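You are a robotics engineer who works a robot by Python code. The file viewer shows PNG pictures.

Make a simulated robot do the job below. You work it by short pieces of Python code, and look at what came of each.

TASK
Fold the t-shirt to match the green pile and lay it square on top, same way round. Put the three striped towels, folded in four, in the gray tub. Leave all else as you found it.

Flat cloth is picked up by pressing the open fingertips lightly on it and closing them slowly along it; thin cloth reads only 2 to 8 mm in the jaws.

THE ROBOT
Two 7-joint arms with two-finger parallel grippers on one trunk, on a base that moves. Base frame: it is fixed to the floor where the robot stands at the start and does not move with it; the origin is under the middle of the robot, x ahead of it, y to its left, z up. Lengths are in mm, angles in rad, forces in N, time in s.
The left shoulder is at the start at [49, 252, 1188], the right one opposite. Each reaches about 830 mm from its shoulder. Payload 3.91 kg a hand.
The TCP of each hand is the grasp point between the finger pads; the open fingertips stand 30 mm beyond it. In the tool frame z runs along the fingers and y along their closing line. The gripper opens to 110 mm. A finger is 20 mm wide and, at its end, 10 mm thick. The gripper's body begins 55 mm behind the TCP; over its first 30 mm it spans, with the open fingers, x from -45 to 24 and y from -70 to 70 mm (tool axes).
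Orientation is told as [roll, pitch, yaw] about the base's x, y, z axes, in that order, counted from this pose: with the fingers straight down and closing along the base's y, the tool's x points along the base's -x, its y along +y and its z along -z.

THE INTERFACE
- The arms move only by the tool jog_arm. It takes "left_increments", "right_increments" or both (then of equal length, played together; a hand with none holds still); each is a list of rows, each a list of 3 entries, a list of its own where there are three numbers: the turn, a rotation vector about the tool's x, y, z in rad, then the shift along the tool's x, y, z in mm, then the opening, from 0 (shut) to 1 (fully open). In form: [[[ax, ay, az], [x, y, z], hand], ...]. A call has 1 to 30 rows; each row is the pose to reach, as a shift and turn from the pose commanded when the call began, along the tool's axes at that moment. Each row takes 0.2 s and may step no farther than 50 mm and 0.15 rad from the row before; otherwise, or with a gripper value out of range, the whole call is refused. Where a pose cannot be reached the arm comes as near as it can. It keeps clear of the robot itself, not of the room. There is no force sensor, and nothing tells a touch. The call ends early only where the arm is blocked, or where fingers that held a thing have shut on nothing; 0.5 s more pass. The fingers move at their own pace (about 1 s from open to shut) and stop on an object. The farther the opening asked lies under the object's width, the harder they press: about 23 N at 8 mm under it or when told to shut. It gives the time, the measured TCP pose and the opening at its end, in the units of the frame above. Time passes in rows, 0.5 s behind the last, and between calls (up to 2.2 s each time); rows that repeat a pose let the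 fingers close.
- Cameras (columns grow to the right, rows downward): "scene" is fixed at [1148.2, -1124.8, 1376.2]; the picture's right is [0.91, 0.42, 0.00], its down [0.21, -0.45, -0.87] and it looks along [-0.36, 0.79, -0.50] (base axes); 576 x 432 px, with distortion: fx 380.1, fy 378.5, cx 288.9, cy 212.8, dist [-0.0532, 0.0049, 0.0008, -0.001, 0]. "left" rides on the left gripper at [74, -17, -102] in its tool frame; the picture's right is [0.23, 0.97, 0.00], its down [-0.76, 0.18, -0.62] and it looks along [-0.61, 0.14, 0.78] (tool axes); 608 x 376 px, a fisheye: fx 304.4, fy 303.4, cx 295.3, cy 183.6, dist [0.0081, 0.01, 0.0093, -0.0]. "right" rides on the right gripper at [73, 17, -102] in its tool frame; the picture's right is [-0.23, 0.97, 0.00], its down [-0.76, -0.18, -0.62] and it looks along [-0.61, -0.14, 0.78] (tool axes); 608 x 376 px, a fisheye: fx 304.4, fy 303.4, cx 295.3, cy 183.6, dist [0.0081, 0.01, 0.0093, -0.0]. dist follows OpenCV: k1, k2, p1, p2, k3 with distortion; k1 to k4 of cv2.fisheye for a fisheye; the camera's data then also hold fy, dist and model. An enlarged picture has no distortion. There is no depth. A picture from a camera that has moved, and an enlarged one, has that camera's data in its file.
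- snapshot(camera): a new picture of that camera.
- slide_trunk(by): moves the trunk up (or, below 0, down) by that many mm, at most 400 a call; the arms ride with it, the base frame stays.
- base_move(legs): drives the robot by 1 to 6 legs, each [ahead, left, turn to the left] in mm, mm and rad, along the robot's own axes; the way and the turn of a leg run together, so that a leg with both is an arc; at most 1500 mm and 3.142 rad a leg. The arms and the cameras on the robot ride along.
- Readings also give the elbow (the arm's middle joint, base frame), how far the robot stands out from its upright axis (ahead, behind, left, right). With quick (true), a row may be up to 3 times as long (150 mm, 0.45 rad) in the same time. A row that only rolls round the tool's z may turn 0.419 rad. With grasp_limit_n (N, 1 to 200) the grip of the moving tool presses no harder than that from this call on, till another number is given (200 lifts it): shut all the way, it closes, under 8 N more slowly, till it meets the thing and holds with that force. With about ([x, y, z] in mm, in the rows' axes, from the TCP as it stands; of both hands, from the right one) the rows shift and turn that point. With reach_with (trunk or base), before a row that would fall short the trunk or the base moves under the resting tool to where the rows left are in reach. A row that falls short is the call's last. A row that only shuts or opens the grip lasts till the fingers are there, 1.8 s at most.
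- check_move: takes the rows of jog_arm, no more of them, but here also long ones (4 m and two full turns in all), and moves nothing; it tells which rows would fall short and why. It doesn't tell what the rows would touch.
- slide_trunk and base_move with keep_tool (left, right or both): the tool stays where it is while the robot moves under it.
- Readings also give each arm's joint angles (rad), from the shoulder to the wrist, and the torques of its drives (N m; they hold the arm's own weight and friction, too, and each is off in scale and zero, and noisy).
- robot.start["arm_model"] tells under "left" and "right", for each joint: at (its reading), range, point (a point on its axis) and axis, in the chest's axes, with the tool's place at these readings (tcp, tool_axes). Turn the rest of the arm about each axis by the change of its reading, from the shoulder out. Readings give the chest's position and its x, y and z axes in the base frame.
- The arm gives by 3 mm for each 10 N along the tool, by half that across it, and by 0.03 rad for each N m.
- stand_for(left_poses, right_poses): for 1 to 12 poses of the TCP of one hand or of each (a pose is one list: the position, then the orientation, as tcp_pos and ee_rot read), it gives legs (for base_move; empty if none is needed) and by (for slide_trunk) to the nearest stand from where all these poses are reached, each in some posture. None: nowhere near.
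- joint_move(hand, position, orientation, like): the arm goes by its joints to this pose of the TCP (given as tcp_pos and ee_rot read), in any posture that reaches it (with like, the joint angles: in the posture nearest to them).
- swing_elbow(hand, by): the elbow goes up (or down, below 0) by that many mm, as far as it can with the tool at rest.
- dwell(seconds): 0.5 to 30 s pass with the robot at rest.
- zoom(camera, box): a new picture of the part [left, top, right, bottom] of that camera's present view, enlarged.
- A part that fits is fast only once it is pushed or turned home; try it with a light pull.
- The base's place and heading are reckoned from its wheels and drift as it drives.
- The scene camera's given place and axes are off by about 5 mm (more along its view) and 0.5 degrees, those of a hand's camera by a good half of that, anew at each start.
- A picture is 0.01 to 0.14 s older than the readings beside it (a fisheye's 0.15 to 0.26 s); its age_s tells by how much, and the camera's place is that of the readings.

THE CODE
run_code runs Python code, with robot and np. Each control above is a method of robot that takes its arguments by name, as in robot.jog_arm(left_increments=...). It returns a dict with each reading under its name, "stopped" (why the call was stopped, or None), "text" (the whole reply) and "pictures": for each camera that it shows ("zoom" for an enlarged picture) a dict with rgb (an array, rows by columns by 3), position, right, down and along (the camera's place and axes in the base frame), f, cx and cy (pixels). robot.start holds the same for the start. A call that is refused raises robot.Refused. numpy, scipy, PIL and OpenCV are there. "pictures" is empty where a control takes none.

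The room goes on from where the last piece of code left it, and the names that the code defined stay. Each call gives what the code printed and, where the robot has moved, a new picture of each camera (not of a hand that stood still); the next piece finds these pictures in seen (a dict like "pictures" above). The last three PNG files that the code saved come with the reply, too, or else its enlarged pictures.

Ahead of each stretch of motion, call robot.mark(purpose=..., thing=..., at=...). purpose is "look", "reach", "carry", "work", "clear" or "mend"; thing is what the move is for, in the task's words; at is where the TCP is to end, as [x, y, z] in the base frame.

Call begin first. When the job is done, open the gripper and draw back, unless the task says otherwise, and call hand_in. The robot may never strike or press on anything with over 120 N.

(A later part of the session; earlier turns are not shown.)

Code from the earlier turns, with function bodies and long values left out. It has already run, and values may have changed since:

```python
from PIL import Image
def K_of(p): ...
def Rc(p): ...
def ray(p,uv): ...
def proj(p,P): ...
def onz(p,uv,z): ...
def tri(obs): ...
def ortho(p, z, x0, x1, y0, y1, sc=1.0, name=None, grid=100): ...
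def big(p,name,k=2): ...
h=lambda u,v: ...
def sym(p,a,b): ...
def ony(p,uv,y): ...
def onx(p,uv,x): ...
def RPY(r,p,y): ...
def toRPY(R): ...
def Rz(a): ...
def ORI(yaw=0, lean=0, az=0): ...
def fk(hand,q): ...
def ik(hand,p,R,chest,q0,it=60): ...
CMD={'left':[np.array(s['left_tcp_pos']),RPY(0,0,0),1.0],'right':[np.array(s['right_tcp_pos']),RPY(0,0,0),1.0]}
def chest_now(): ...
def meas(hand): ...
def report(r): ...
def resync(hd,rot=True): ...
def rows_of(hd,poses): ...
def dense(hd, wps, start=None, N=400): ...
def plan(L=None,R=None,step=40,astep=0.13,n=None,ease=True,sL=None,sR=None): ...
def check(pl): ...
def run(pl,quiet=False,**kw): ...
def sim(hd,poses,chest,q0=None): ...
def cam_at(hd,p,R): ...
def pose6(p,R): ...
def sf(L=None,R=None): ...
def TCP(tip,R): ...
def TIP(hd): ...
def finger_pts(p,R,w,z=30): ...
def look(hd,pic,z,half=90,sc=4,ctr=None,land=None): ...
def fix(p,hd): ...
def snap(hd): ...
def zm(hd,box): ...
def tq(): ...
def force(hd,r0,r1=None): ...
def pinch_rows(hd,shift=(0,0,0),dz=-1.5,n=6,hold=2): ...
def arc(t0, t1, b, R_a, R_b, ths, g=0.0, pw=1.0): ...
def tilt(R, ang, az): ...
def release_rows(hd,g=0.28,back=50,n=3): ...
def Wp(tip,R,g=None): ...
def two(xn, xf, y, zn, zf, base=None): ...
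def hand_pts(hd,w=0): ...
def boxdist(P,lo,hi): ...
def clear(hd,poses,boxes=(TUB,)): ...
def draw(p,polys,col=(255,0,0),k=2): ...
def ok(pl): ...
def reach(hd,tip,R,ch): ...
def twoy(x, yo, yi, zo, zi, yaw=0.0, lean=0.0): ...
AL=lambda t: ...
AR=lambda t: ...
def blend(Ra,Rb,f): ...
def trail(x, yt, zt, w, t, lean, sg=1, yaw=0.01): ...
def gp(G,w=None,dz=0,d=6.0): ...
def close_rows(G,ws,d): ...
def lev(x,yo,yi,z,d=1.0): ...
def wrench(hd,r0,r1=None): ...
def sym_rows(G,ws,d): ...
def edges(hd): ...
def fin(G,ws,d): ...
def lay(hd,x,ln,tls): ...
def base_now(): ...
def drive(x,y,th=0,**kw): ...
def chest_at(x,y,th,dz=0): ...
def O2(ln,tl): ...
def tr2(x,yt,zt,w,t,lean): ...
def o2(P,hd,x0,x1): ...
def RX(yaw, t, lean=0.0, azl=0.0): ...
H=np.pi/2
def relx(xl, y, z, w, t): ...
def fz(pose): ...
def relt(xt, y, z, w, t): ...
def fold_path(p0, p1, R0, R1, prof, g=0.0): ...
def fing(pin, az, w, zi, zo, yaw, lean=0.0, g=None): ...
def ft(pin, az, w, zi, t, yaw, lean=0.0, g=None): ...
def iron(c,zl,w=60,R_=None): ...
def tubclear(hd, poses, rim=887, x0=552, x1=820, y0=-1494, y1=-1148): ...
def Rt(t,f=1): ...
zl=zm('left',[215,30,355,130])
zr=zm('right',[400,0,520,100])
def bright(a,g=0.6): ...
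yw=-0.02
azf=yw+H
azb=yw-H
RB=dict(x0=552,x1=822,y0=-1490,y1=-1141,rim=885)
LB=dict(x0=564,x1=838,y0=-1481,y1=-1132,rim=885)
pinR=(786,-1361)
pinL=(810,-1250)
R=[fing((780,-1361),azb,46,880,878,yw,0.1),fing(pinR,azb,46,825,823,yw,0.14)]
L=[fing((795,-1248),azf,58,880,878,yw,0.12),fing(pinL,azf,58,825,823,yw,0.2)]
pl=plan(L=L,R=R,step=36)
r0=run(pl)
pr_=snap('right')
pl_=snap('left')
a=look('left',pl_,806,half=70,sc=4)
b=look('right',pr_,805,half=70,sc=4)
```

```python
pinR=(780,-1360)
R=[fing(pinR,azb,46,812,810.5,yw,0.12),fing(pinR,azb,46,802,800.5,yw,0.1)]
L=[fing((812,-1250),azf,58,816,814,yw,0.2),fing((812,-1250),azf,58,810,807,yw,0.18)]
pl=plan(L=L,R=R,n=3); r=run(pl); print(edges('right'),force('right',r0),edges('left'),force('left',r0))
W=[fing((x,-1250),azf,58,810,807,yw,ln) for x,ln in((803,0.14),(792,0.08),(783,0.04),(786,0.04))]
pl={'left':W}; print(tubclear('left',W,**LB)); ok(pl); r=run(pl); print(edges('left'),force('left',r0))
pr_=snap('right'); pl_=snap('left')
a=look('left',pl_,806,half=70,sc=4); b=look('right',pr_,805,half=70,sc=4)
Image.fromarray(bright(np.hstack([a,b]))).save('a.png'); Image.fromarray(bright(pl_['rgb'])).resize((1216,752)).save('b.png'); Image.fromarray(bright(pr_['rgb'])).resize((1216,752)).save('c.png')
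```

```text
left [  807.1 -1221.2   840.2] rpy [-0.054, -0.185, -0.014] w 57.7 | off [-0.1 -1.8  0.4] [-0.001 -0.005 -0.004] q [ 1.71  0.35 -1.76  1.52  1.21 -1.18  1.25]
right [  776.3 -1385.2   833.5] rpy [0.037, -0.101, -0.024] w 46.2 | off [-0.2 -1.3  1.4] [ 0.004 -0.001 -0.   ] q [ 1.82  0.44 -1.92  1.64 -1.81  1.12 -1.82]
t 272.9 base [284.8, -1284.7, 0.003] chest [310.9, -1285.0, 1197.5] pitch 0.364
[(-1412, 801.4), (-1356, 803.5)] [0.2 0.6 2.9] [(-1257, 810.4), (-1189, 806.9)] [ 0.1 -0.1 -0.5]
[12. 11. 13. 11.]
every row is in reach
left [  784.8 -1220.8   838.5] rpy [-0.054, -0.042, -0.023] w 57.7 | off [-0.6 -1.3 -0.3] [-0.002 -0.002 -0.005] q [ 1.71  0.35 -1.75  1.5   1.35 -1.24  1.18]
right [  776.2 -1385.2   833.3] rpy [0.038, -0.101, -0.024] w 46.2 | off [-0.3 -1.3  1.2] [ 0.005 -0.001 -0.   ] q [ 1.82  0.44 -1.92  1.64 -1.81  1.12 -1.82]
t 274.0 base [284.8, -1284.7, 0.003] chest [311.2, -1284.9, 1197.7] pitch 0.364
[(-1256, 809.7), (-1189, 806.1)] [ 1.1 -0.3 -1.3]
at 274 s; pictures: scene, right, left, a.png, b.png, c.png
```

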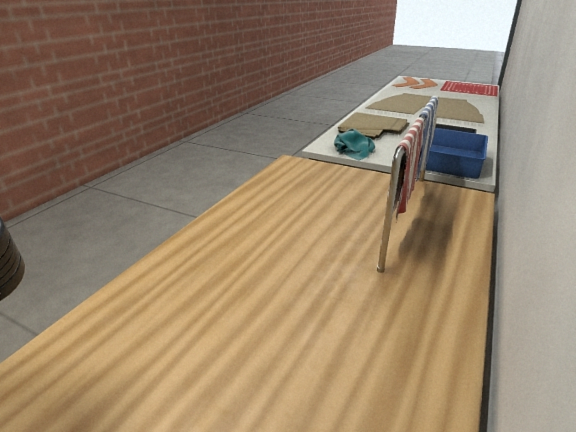

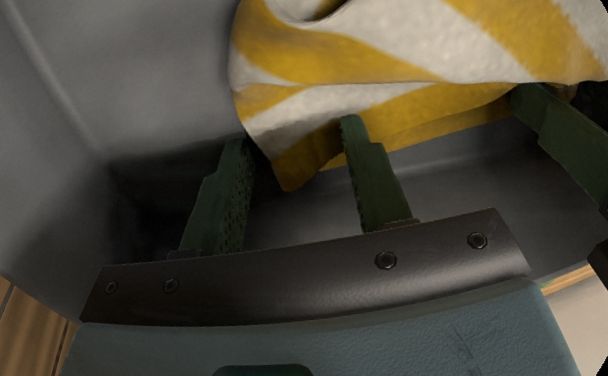

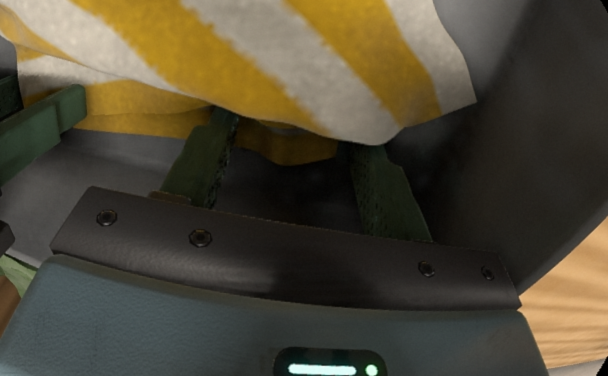

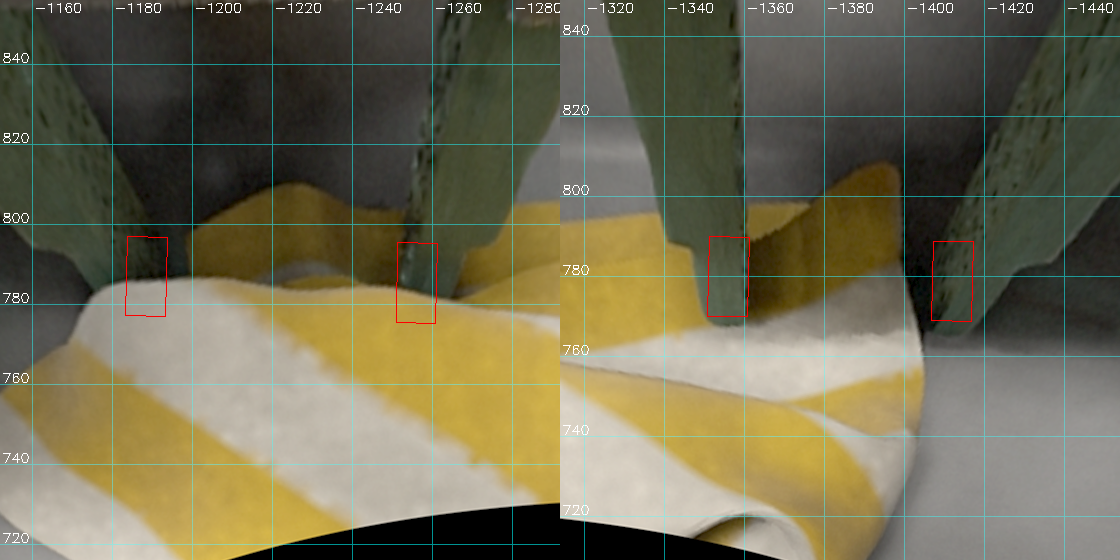

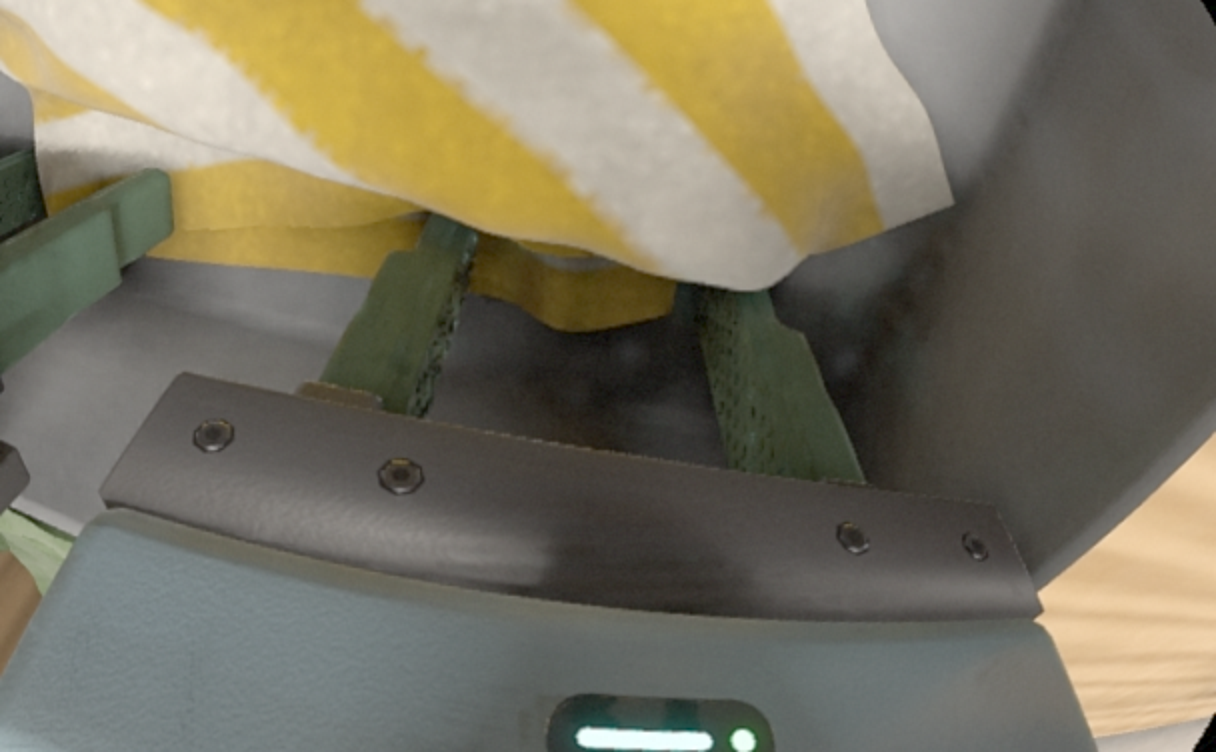

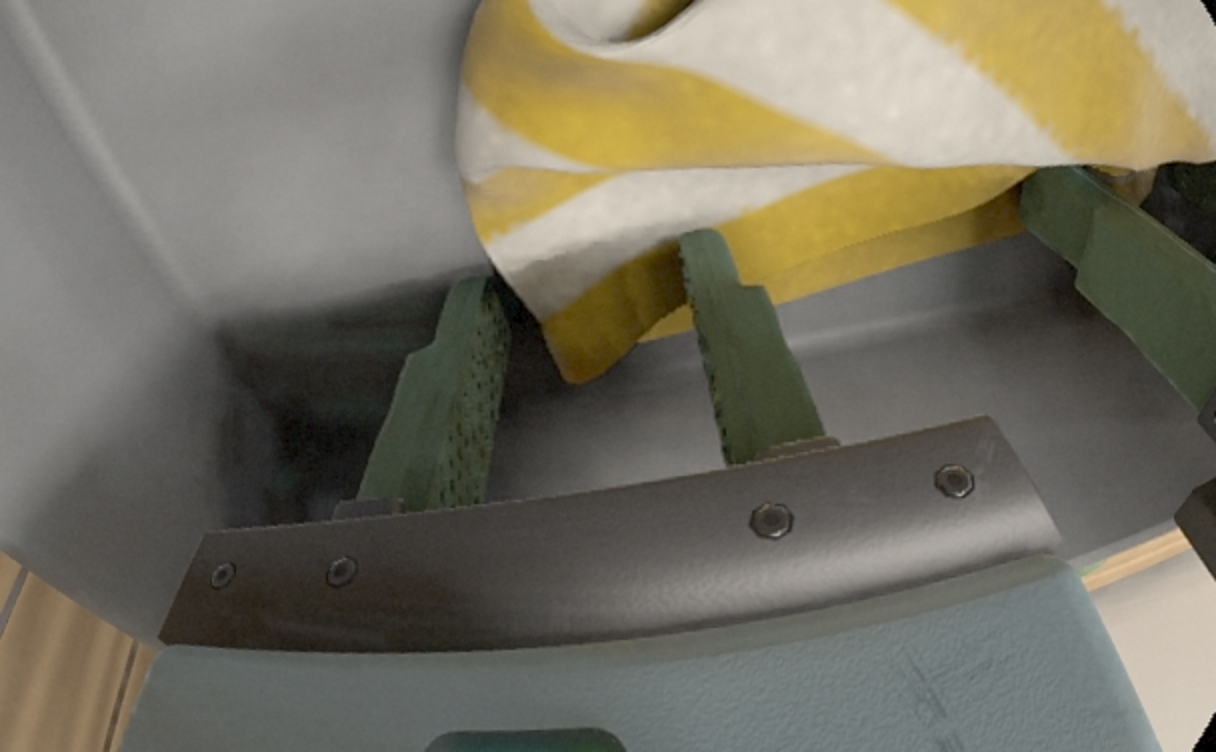

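```python
pinL=(792,-1243)
W=[fing((790,-1246),azf,54,810,807.5,yw,0.05),fing(pinL,azf,51,806,804.8,yw,0.06),fing(pinL,azf,51,801.5,800.5,yw,0.06),fing(pinL,azf,51,801.3,800.3,yw,0.06)]
pR,RR_,gR=CMD['right']
pl={'left':W,'right':[(pR+[0,0,z],RR_,gR) for z in(8,35,70,100)]}; print(tubclear('left',W,**LB)); r=run(pl); print(edges('left'),force('left',r0))
pl_=snap('left'); Image.fromarray(bright(look('left',pl_,805,half=70,sc=4))).save('a.png')
```

```text
[10.  8.  5.  5.]
left [  791.2 -1219.1   836.2] rpy [-0.021, -0.063, -0.024] w 50.5 | off [ 0.5 -2.2  4.9] [-0.001 -0.003 -0.005] q [ 1.72  0.33 -1.76  1.48  1.33 -1.25  1.18]
right [  777.1 -1384.3   932.4] rpy [0.034, -0.103, -0.024] w 46.2 | off [ 0.6 -0.4  0.3] [ 0.001 -0.003 -0.001] q [ 1.97  0.48 -1.83  1.75 -1.67  1.27 -1.83]
t 275.9 base [284.8, -1284.7, 0.003] chest [310.7, -1285.2, 1197.7] pitch 0.363
[(-1250, 806.2), (-1190, 804.9)] [-0.6 -0.4  7.7]
at 276 s; pictures: scene, right, left, a.png
```

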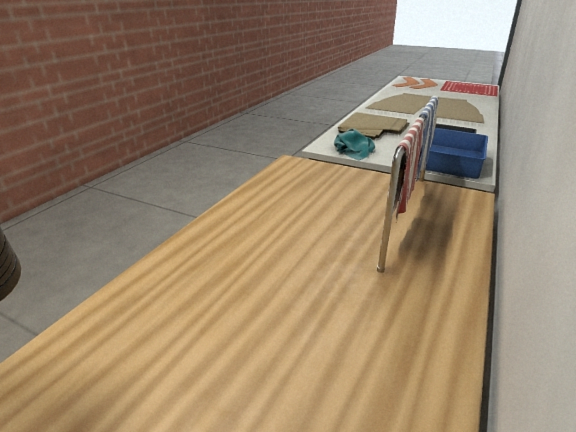

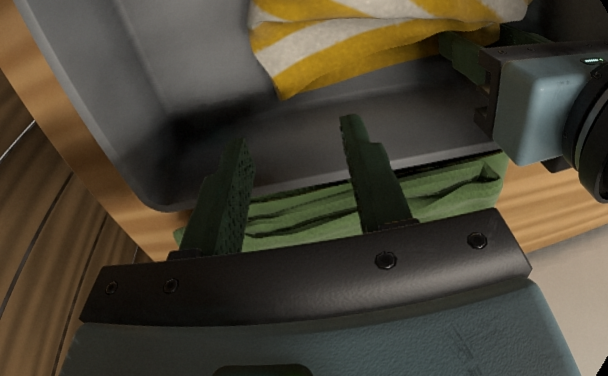

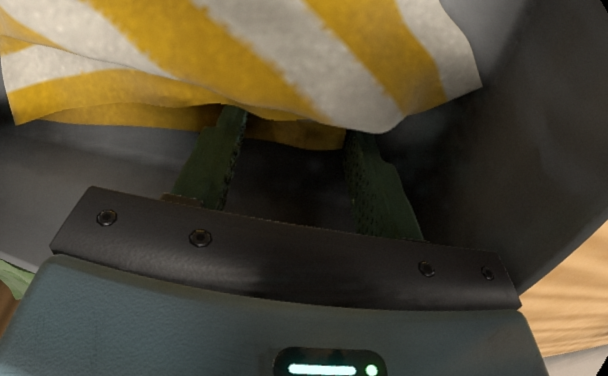

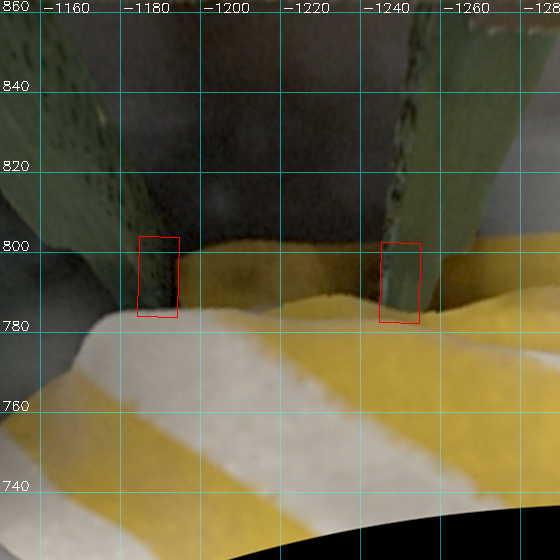

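```python
W=[fing((793,-1243+s),azf,w,802.6,802.6-d,yw,0.06) for s,w,d in((1,44,1.0),(2,37,1.0),(3,30,0.9),(4,23,0.8),(5,16,0.6),(6,9,0.5))]
W.append(fing((793,-1236),azf,3,803,802.6,yw,0.06,g=0)); p,Rr,_=W[-1]
W+=[(p+[0,0,1.5],Rr,0),(p+[0,0,4],Rr,0),(p+[0,0,14],Rr,0),(p+[-2,-2,40],Rr,0),(p+[-5,-5,70],Rr,0)]
pl={'left':W}; ok(pl); r=run(pl)
pr_=snap('right'); pl_=snap('left')
Image.fromarray(bright(pl_['rgb'])).resize((1216,752)).save('b.png'); Image.fromarray(bright(pr_['rgb'])).resize((1216,752)).save('c.png')
```

```text
every row is in reach
left [  785.6 -1239.8   904.2] rpy [-0.024, -0.059, -0.023] w 2.5 | off [-0.6 -1.   0.7] [-0.002  0.001 -0.004] q [ 1.82  0.31 -1.7   1.56  1.41 -1.36  1.24]
right [  777.4 -1384.1   932.3] rpy [0.033, -0.101, -0.024] w 46.2 | off [ 0.9 -0.2  0.2] [ 0.    -0.001 -0.001] q [ 1.97  0.48 -1.83  1.75 -1.67  1.27 -1.83]
t 278.8 base [284.7, -1284.7, 0.003] chest [311.4, -1284.9, 1197.2] pitch 0.365
at 279 s; pictures: scene, left, b.png, c.png
```

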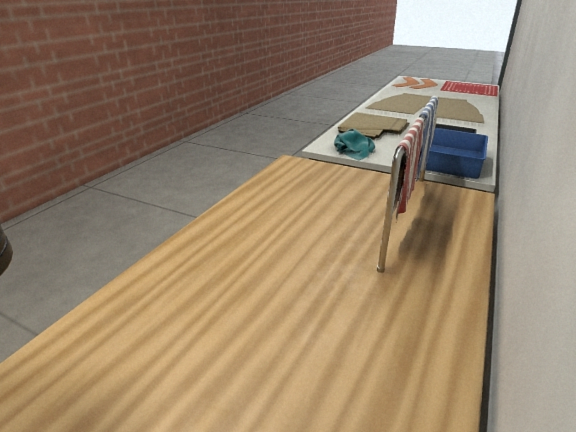

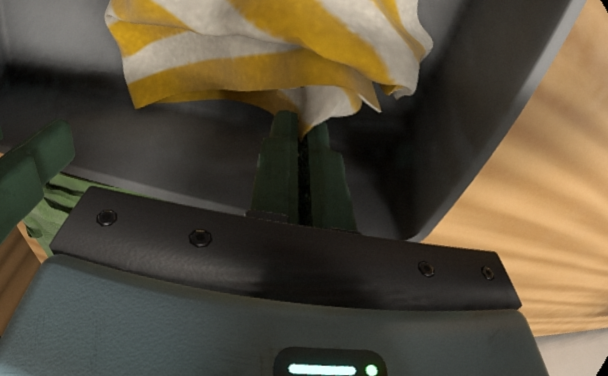

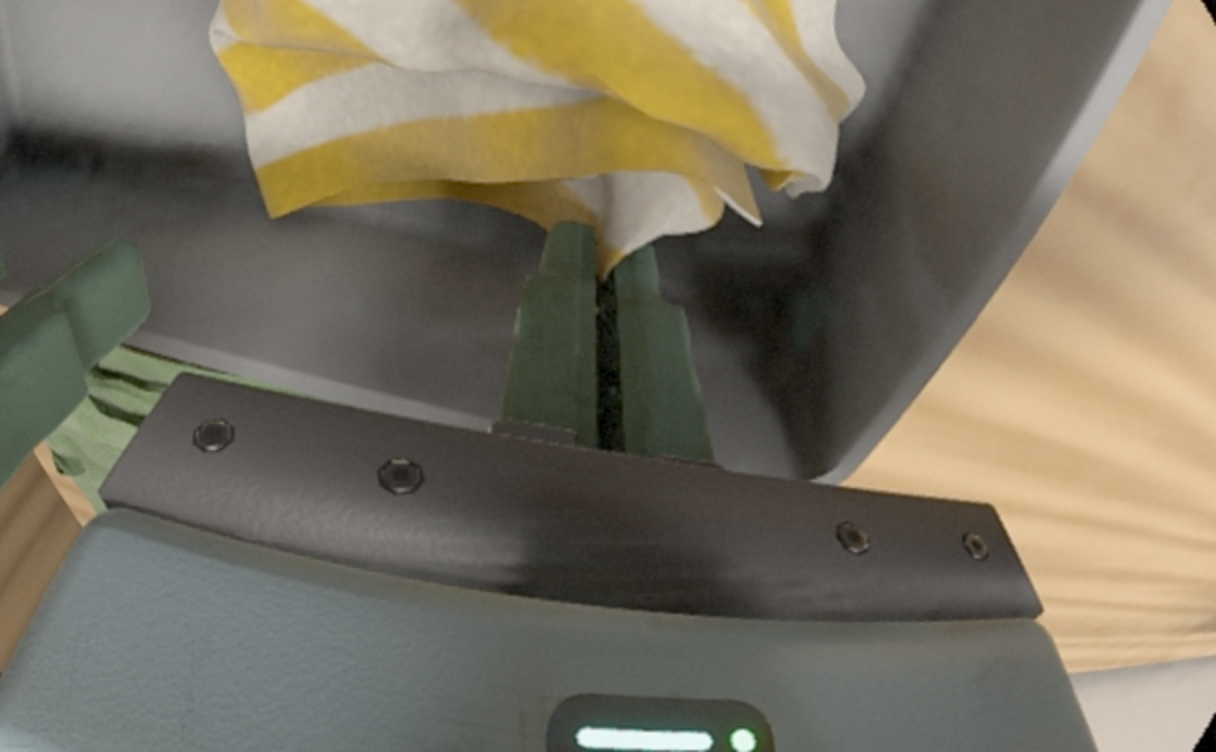

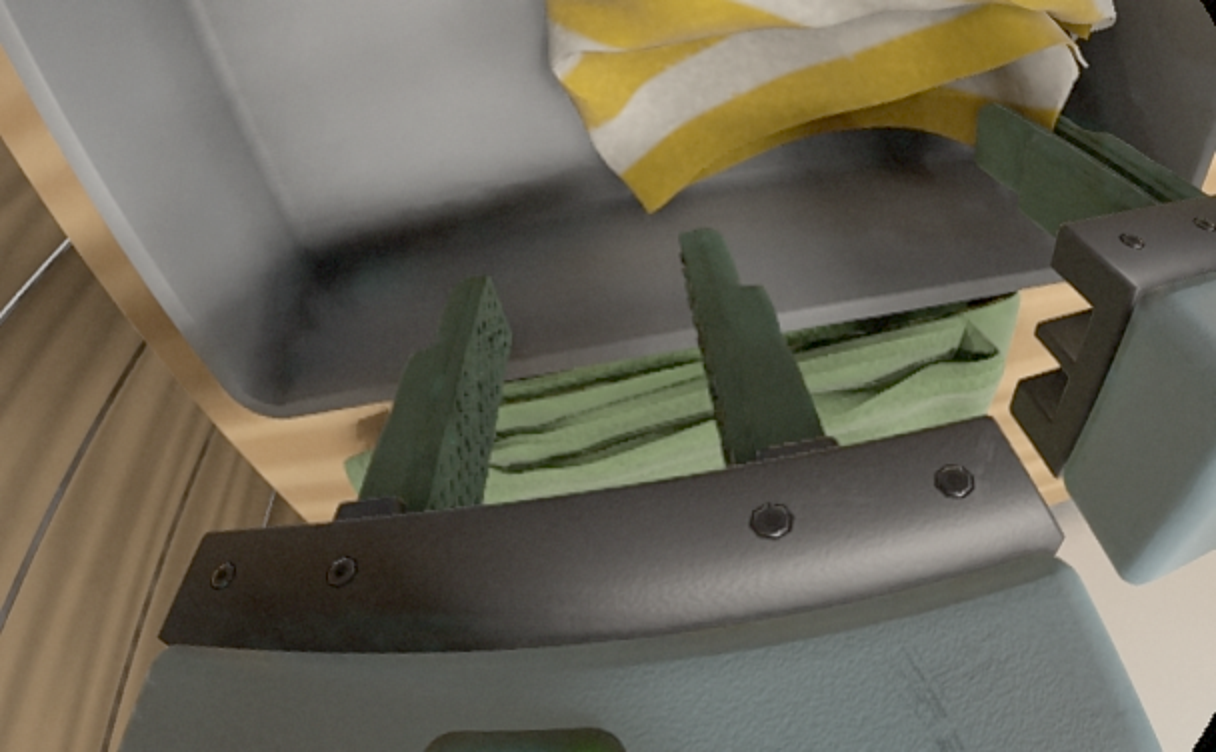

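```python
ch=chest_now()
for z,ln in((1310,0.5),(1310,0.8),(1340,0.8),(1340,1.1)):
    L=[Wp([770,-1250,1000],ORI(0,0.2,0),0),Wp([760,-1250,1180],ORI(0,ln*0.7,0),0),Wp([760,-1250,z],ORI(0,ln,0),0)]
    print(z,ln,sim('left',plan(L=L)['left'],ch))
for tp,az,ln in(((700,-1430,1010),0.9,1.0),((680,-1420,1010),0.7,1.1),((660,-1400,1020),0.6,1.2),((740,-1450,1010),1.2,1.1)):
    R=[Wp([760,-1420,960],ORI(az*0.3,ln*0.4,az*0.5),0.5),Wp(tp,ORI(az,ln,az),0.5)]
    pl=plan(R=R); print(tp,az,ln,sim('right',pl['right'],ch),check(pl)['text'][:100])
```

```text
1310 0.5 (np.float64(0.5), np.float64(0.19), array([ 2.54341995,  0.268366  , -1.35581188,  1.54297849,  1.67116393,
       -1.81446002,  1.29548253]))
1310 0.8 (np.float64(0.5), np.float64(0.27), array([ 2.55516926,  0.3291685 , -1.37747512,  1.80947683,  1.43467368,
       -1.73775323,  1.44998681]))
1340 0.8 (np.float64(0.5), np.float64(0.25), array([ 2.59786511,  0.31156209, -1.3559465 ,  1.72705708,  1.46644787,
       -1.75789031,  1.38933918]))
1340 1.1 (np.float64(0.5), np.float64(0.29), array([ 2.60831745,  0.35219574, -1.41669283,  1.96553782,  1.1984644 ,
       -1.71681529,  1.55268152]))
every row is in reach
(700, -1430, 1010) 0.9 1.0 (np.float64(0.5), np.float64(0.03), array([ 1.98162279,  1.28777326, -1.8770143 ,  2.48778375, -2.35859386,
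        0.49870062, -2.43807601])) every row is in reach
right hand would fall short: row 8, 9, 10, 11 (row 8: joint 4 at its end (1 is at the shoulder); short by 3.0 mm and 0.017 rad; the last pose is in reach with the trunk moved by 50.0 mm; with reach_with the robot looks for a place from which the rows are in reach)
(680, -1420, 1010) 0.7 1.1 (np.float64(100.6), np.float64(0.01), array([ 1.37868525,  1.2769925 , -1.38575785,  2.50327   , -2.85234   ,
        0.77546999, -2.06693481])) right hand would fall short: row 8, 9, 10, 11 (row 8: joint 4 at its end (1 is at the shoulder); sho
right hand would fall short: row 8, 9, 10, 11 (row 8: joint 4 at its end (1 is at the shoulder); short by 18.0 mm and 0.105 rad; no clear posture reaches the last pose from here; it does with the base -100.0 mm ahead and 0.0 to the left; it does with the tool turned by [0.157, 0.105, 0.489] rad about the base axes; with reach_with the robot looks for a place from which the rows are in reach)
(660, -1400, 1020) 0.6 1.2 (np.float64(173.0), np.float64(0.01), array([ 0.30996086,  0.73607467, -0.39806351,  2.50327   , -2.85234   ,
        1.0939351 , -2.68002488])) right hand would fall short: row 8, 9, 10, 11 (row 8: joint 4 at its end (1 is at the shoulder); sho
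right hand would fall short: row 11, 12, 13 (row 11: joint 7 at its end (1 is at the shoulder); short by 5.0 mm and 0.105 rad; another posture of the arm reaches the last pose; with reach_with the robot looks for a place from which the rows are in reach)
(740, -1450, 1010) 1.2 1.1 (np.float64(54.1), np.float64(0.01), array([ 2.56010478,  1.0784364 , -2.55563   ,  2.14314545, -2.85234   ,
       -0.2579337 , -1.98267241])) right hand would fall short: row 11, 12, 13 (row 11: joint 7 at its end (1 is at the shoulder); shor
at 279 s; pictures: scene
```

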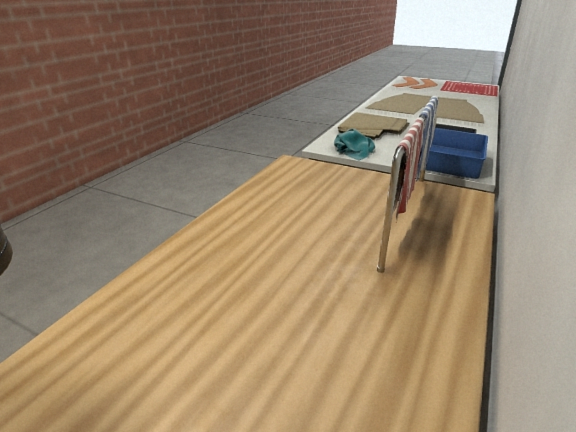

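```python
L=[Wp([770,-1250,1000],ORI(0,0.2,0),0),Wp([755,-1255,1180],ORI(0,0.5,0),0),Wp([790,-1255,1385],ORI(0,0.9,0),0)]
R=[Wp([765,-1430,960],ORI(0.15,0.3,0.3),0.5),Wp([745,-1480,1040],ORI(0.6,0.8,0.6),0.5)]
pl=plan(L=L,R=R,step=42); print(len(pl['left'])); ok(pl)
robot.mark(purpose='mend',thing='yellow striped towel',at=[530,-770,1403])
r=run(pl)
r=drive(50,-780,0.0)
pr_=snap('right'); pl_=snap('left'); sc_=snap('scene')
big(pr_,'a.png',2); big(sc_,'b.png',2)
```

```text
14
left hand would fall short: row 13, 14 (row 13: the arm would meet the robot's body; short by 20.0 mm and 0.035 rad; the last pose is in reach with the trunk moved by 50.0 mm; with reach_with the robot looks for a place from which the rows are in reach)
Traceback (most recent call last):
  File "code142", line 3, in <module>
    pl=plan(L=L,R=R,step=42); print(len(pl['left'])); ok(pl)
                                                      ~~^^^^
  File "code42", line 3, in ok
    if 'every row is in reach' not in t: raise RuntimeError('not in reach')
                                         ^^^^^^^^^^^^^^^^^^^^^^^^^^^^^^^^^^
RuntimeError: not in reach
at 279 s; pictures: scene
```

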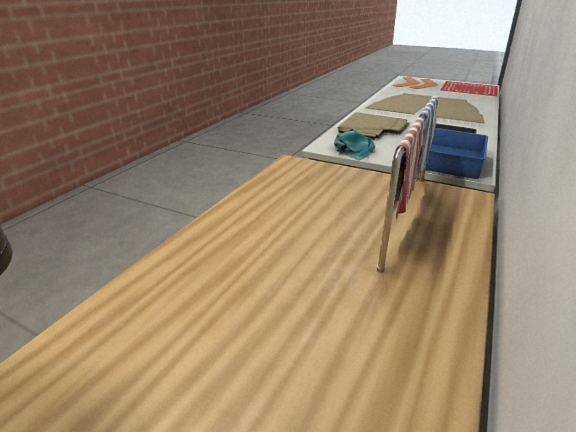

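```python
L=[Wp([770,-1245,1000],ORI(-0.1,0.2,-0.3),0),Wp([760,-1235,1180],ORI(-0.3,0.5,-0.4),0),Wp([790,-1215,1360],ORI(-0.5,0.85,-0.5),0)]
R=[Wp([765,-1430,960],ORI(0.15,0.3,0.3),0.5),Wp([750,-1470,1040],ORI(0.6,0.8,0.6),0.5)]
pl=plan(L=L,R=R,step=42); print(len(pl['left'])); ok(pl)
robot.mark(purpose='mend',thing='yellow striped towel',at=[535,-700,1380])
r=run(pl)
r=drive(70,-780,0.0)
pr_=snap('right'); pl_=snap('left'); sc_=snap('scene')
big(pr_,'a.png',2); big(sc_,'b.png',2)
```

```text
13
every row is in reach
left [  770.  -1202.9  1380.2] rpy [-0.002, -0.848, -0.502] w 2.5 | off [-0.2  1.3  0.4] [-0.     0.002 -0.004] q [ 2.44  0.56 -1.19  1.74  1.53 -1.49  0.78]
right [  731.9 -1482.6  1060.7] rpy [-0.002, -0.796, 0.599] w 55.2 | off [-0.3 -0.4 -0.2] [-0.003  0.003 -0.002] q [ 2.16  1.19 -1.8   2.4  -2.09  0.88 -2.31]
t 282.7 base [284.8, -1284.7, 0.003] chest [311.7, -1284.9, 1197.0] pitch 0.366
left [ 569.7 -719.6 1379.8] rpy [-0.003, -0.848, -0.529] w 2.5 | off [0. 0. 0.] [-0.001  0.003 -0.004] q [ 2.44  0.56 -1.19  1.74  1.53 -1.49  0.78]
right [ 524.3 -997.4 1061.6] rpy [-0.002, -0.796, 0.571] w 55.2 | off [0. 0. 0.] [-0.003  0.003 -0.003] q [ 2.16  1.18 -1.8   2.4  -2.09  0.88 -2.31]
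t 288.0 base [78.6, -789.3, -0.024] chest [109.3, -788.9, 1196.9] pitch 0.366
base [ 7.89090e+01 -7.88167e+02 -2.40000e-02]
at 288 s; pictures: scene, right, left, a.png, b.png
```

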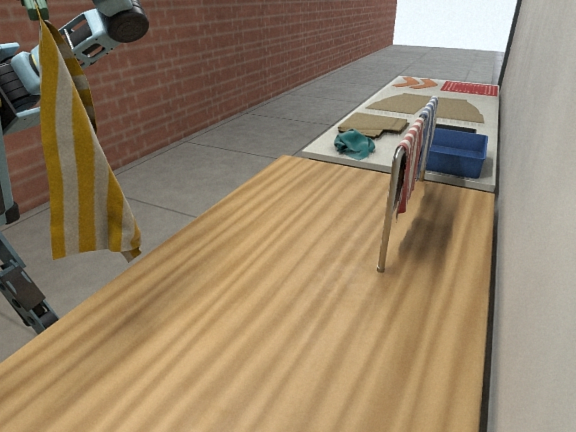

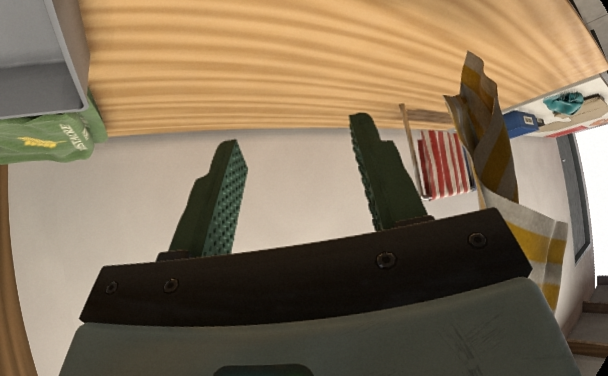

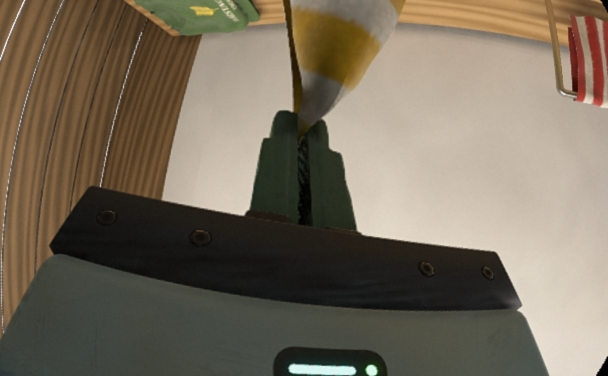

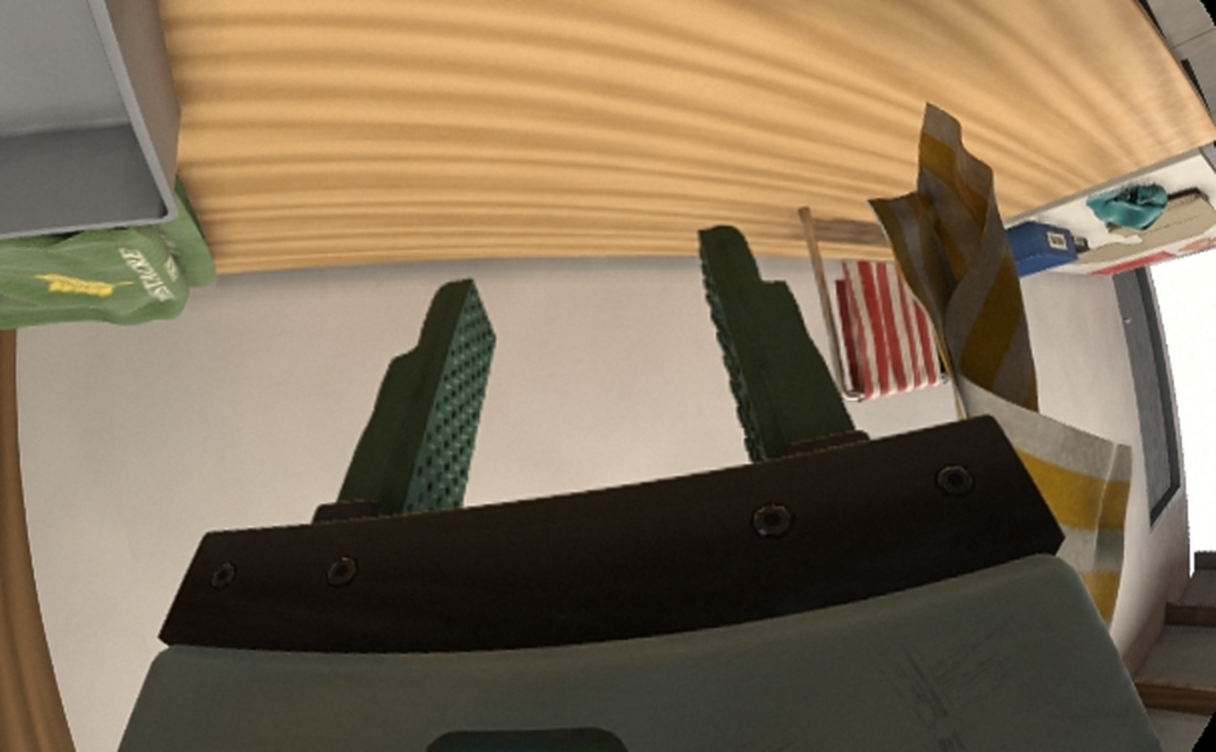

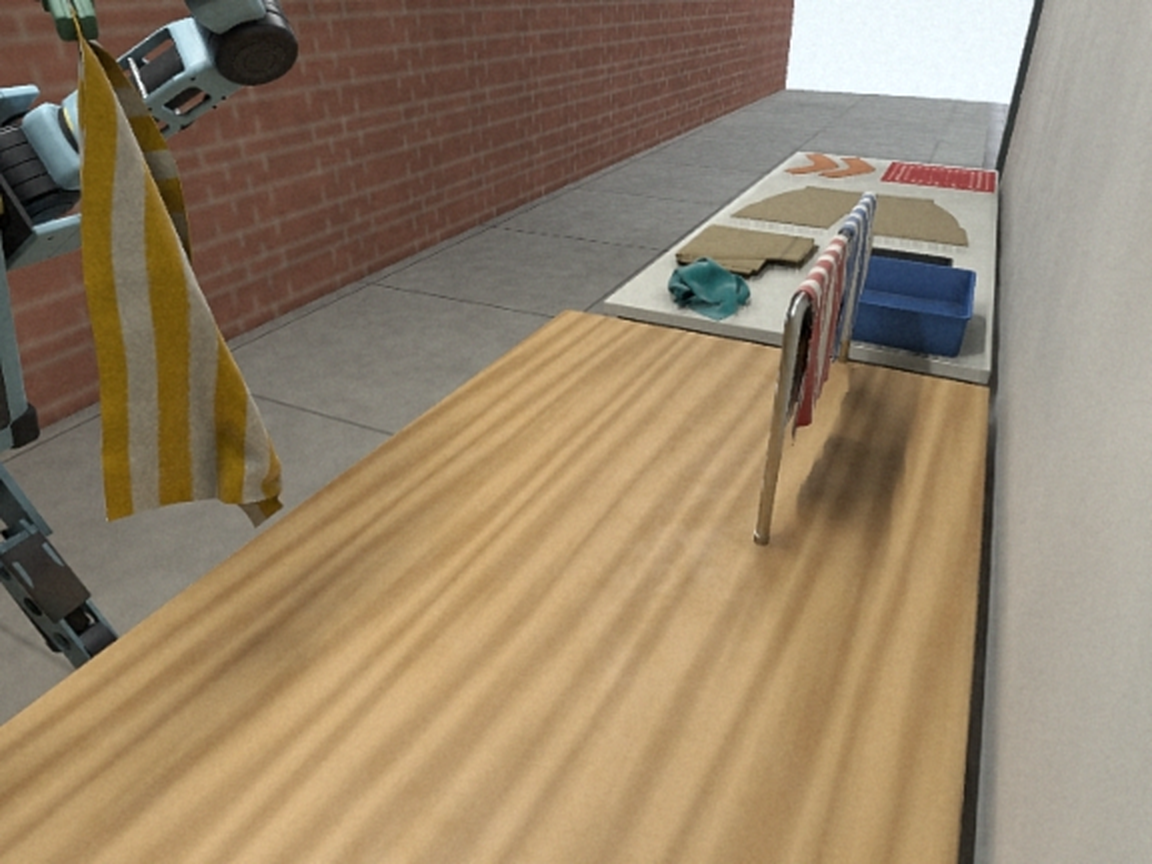

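```python
zr=zm('right',[430,150,600,320]); Image.fromarray(bright(zr['rgb'],0.7)).save('a.png')
tipL=TIP('left'); print(tipL)
v=ray(pr_,(565,223.5))[0]; o=np.array(pr_['position'])
for s in range(200,460,20): P=o+v*s; print(s,P.round(),round(np.linalg.norm(P-tipL)),proj(sc_,P)[0].round())
print(tri([(pr_,(434,99.5)),(sc_,(53.5,260))]),tri([(pr_,(464,50.5)),(sc_,(128,263))]))
zs=robot.zoom(camera='scene',box=[0,0,160,160])['pictures']['zoom']; Image.fromarray(bright(zs['rgb'],0.7)).save('b.png'); PY4=pr_
```

```text
[ 589.07795271 -731.03210652 1359.95555773]
200 [ 468. -862. 1109.] 307 [-28. 194.]
220 [ 474. -843. 1113.] 295 [-15. 188.]
240 [ 480. -824. 1116.] 283 [ -2. 182.]
260 [ 486. -805. 1119.] 272 [ 10. 176.]
280 [ 492. -786. 1122.] 262 [ 22. 171.]
300 [ 498. -767. 1126.] 254 [ 34. 166.]
320 [ 504. -749. 1129.] 247 [ 45. 161.]
340 [ 510. -730. 1132.] 241 [ 56. 156.]
360 [ 516. -711. 1135.] 237 [ 67. 151.]
380 [ 522. -692. 1139.] 235 [ 78. 147.]
400 [ 528. -673. 1142.] 234 [ 88. 142.]
420 [ 534. -655. 1145.] 235 [ 98. 138.]
440 [ 540. -636. 1148.] 237 [107. 134.]
(array([ 572.2, -829.6,  992.5]), [array([-2.5, -2.3]), array([-0. , -1.8])]) (array([ 592.2, -703.1,  904.5]), [array([-1.6, -1.4]), array([ 0. , -1.4])])
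at 291 s; pictures: a.png, b.png
```

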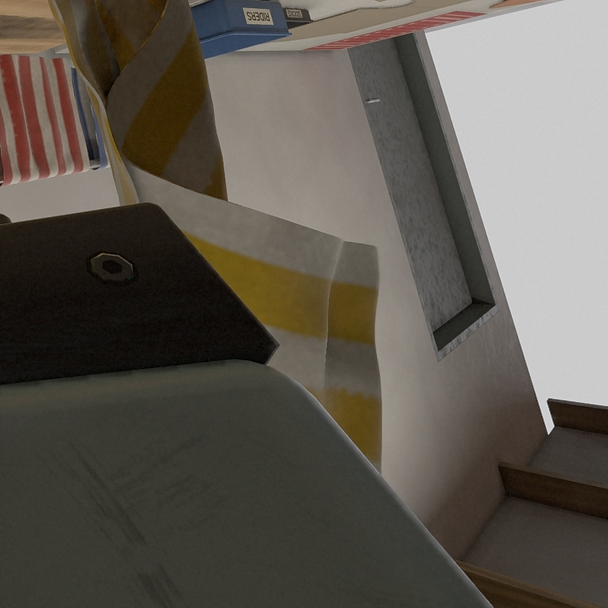

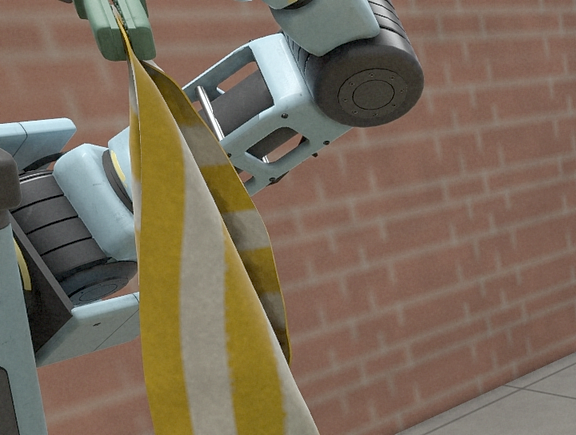

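```python
L=[Wp([690,-760,1330],ORI(-0.05,0.83,-0.05),0),Wp([765,-790,1290],ORI(0.4,0.8,0.4),0)]
R=[Wp([560,-930,1050],ORI(0.45,1.0,0.45),0.6),Wp([600,-845,1075],ORI(0.35,1.2,0.35),0.6)]
pl=plan(L=L,R=R,step=30,astep=0.09); print(len(pl['left'])); ok(pl)
robot.mark(purpose='mend',thing='yellow striped towel',at=[660,-815,1095])
r=run(pl)
pr_=snap('right'); sc_=snap('scene')
Image.fromarray(bright(pr_['rgb'],0.75)).resize((1216,752)).save('a.png')
zs=robot.zoom(camera='scene',box=[0,30,320,330])['pictures']['zoom']; Image.fromarray(bright(zs['rgb'],0.8)).save('b.png')
```

```text
12
left hand would fall short: row 12 (row 12: the arm would meet the robot's body; short by 7.0 mm and 0.035 rad; no clear posture reaches the last pose from here; it does with the base 100.0 mm ahead and 0.0 to the left; it does with the tool turned by [-0.175, -0.07, -0.192] rad about the base axes; with reach_with the robot looks for a place from which the rows are in reach)
Traceback (most recent call last):
  File "code145", line 3, in <module>
    pl=plan(L=L,R=R,step=30,astep=0.09); print(len(pl['left'])); ok(pl)
                                                                 ~~^^^^
  File "code42", line 3, in ok
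    if 'every row is in reach' not in t: raise RuntimeError('not in reach')
                                         ^^^^^^^^^^^^^^^^^^^^^^^^^^^^^^^^^^
RuntimeError: not in reach
at 291 s; pictures: scene
```

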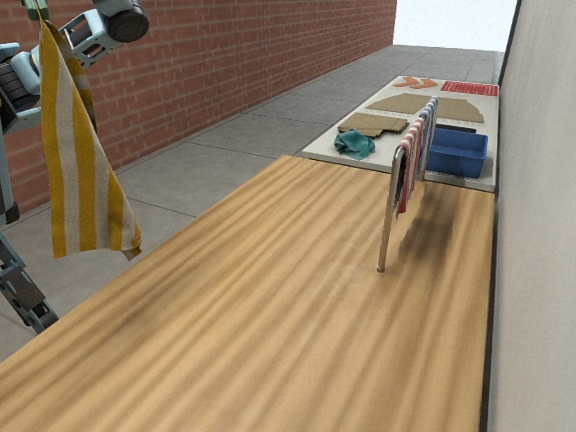

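```python
L=[Wp([690,-730,1330],ORI(-0.05,0.83,-0.05),0),Wp([760,-725,1290],ORI(0.42,0.8,0.42),0)]
R=[Wp([560,-900,1050],ORI(0.5,1.0,0.5),0.6),Wp([597,-782,1075],ORI(0.4,1.2,0.4),0.6)]
pl=plan(L=L,R=R,step=30,astep=0.09); print(len(pl['left'])); ok(pl)
robot.mark(purpose='mend',thing='yellow striped towel',at=[660,-750,1095])
r=run(pl)
pr_=snap('right'); sc_=snap('scene')
Image.fromarray(bright(pr_['rgb'],0.75)).resize((1216,752)).save('a.png')
zs=robot.zoom(camera='scene',box=[0,30,320,330])['pictures']['zoom']; Image.fromarray(bright(zs['rgb'],0.8)).save('b.png')
```

```text
12
every row is in reach
left [ 739.5 -734.3 1310.8] rpy [0.0, -0.8, 0.412] w 2.5 | off [-0.8 -0.5 -0.1] [ 0.    -0.    -0.008] q [ 2.4   0.04 -1.54  0.93  1.14 -1.66  1.23]
right [ 572.1 -794.2 1084.5] rpy [-0.012, -1.197, 0.41] w 67.0 | off [ 0.9 -1.3 -1.4] [-0.005  0.001 -0.001] q [ 1.91  0.46 -1.67  2.22 -2.86  1.33 -1.59]
t 293.9 base [78.6, -789.3, -0.024] chest [109.1, -789.2, 1197.3] pitch 0.365
at 295 s; pictures: scene, right, left, a.png, b.png
```

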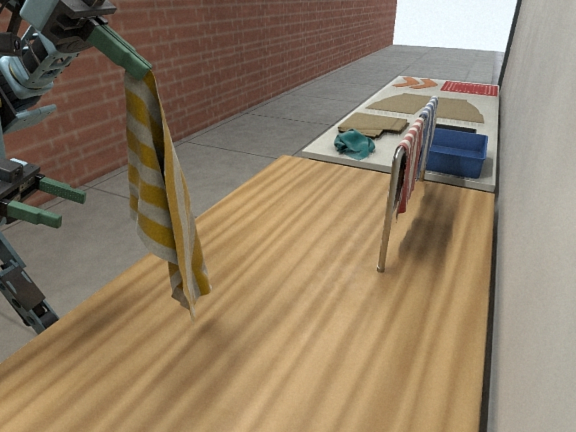

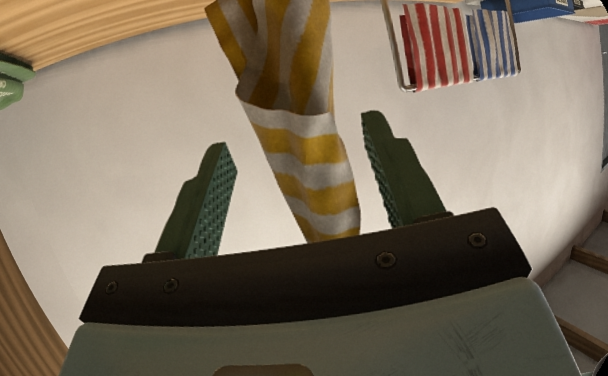

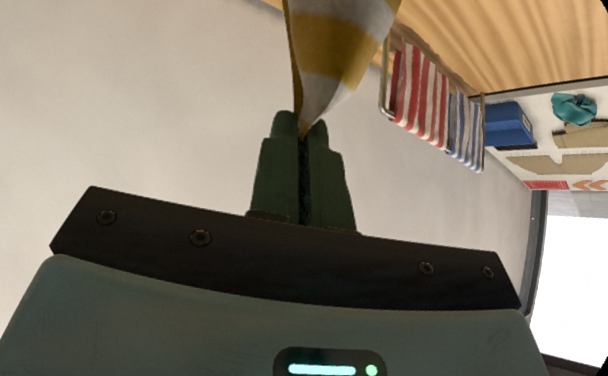

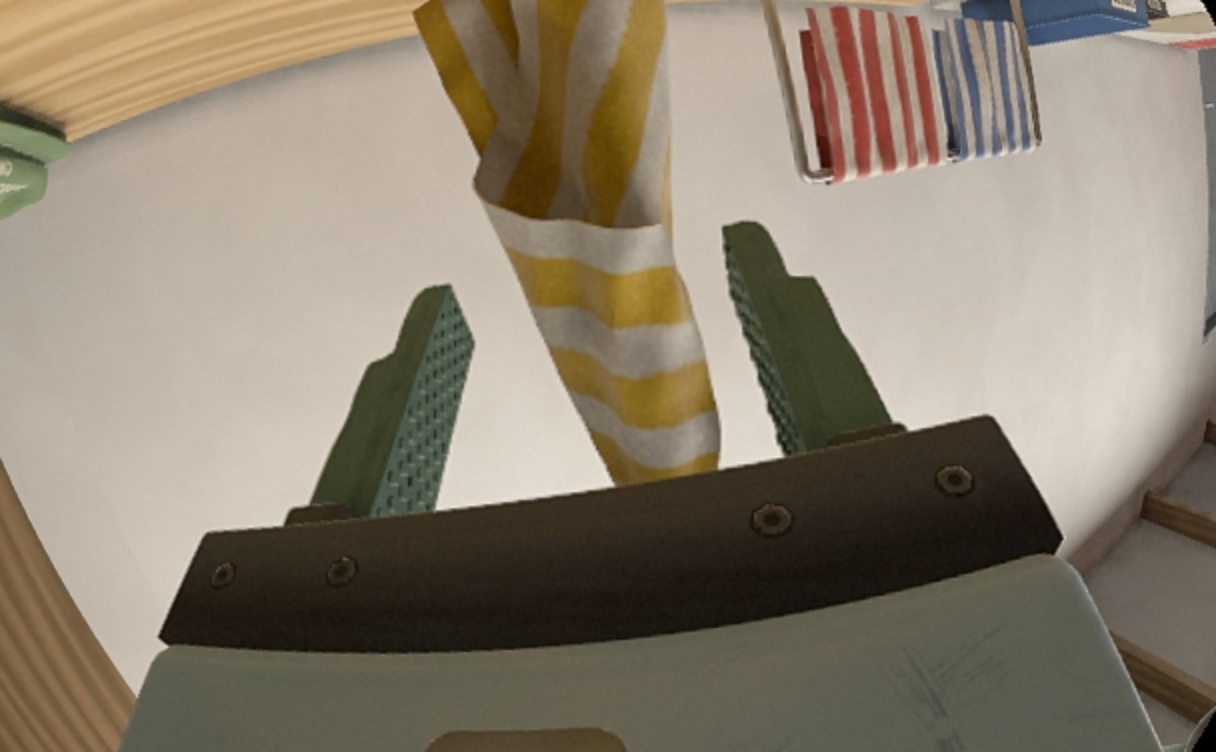

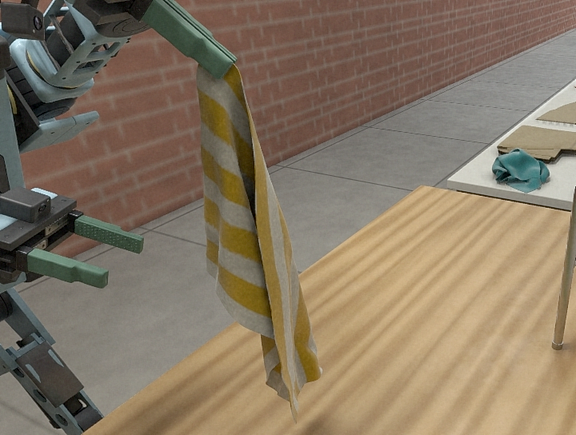

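```python
zs=robot.zoom(camera='scene',box=[90,160,230,265])['pictures']['zoom']; Image.fromarray(bright(zs['rgb'],0.8)).resize((1152,870)).save('b.png')
zr=zm('right',[220,60,380,220]); Image.fromarray(bright(zr['rgb'],0.7)).resize((912,912)).save('a.png')
pr2=snap('right'); print(np.abs(pr2['rgb'].astype(int)-pr_['rgb']).mean())
```

```text
1.616942539193729
at 297 s; pictures: b.png, a.png
```

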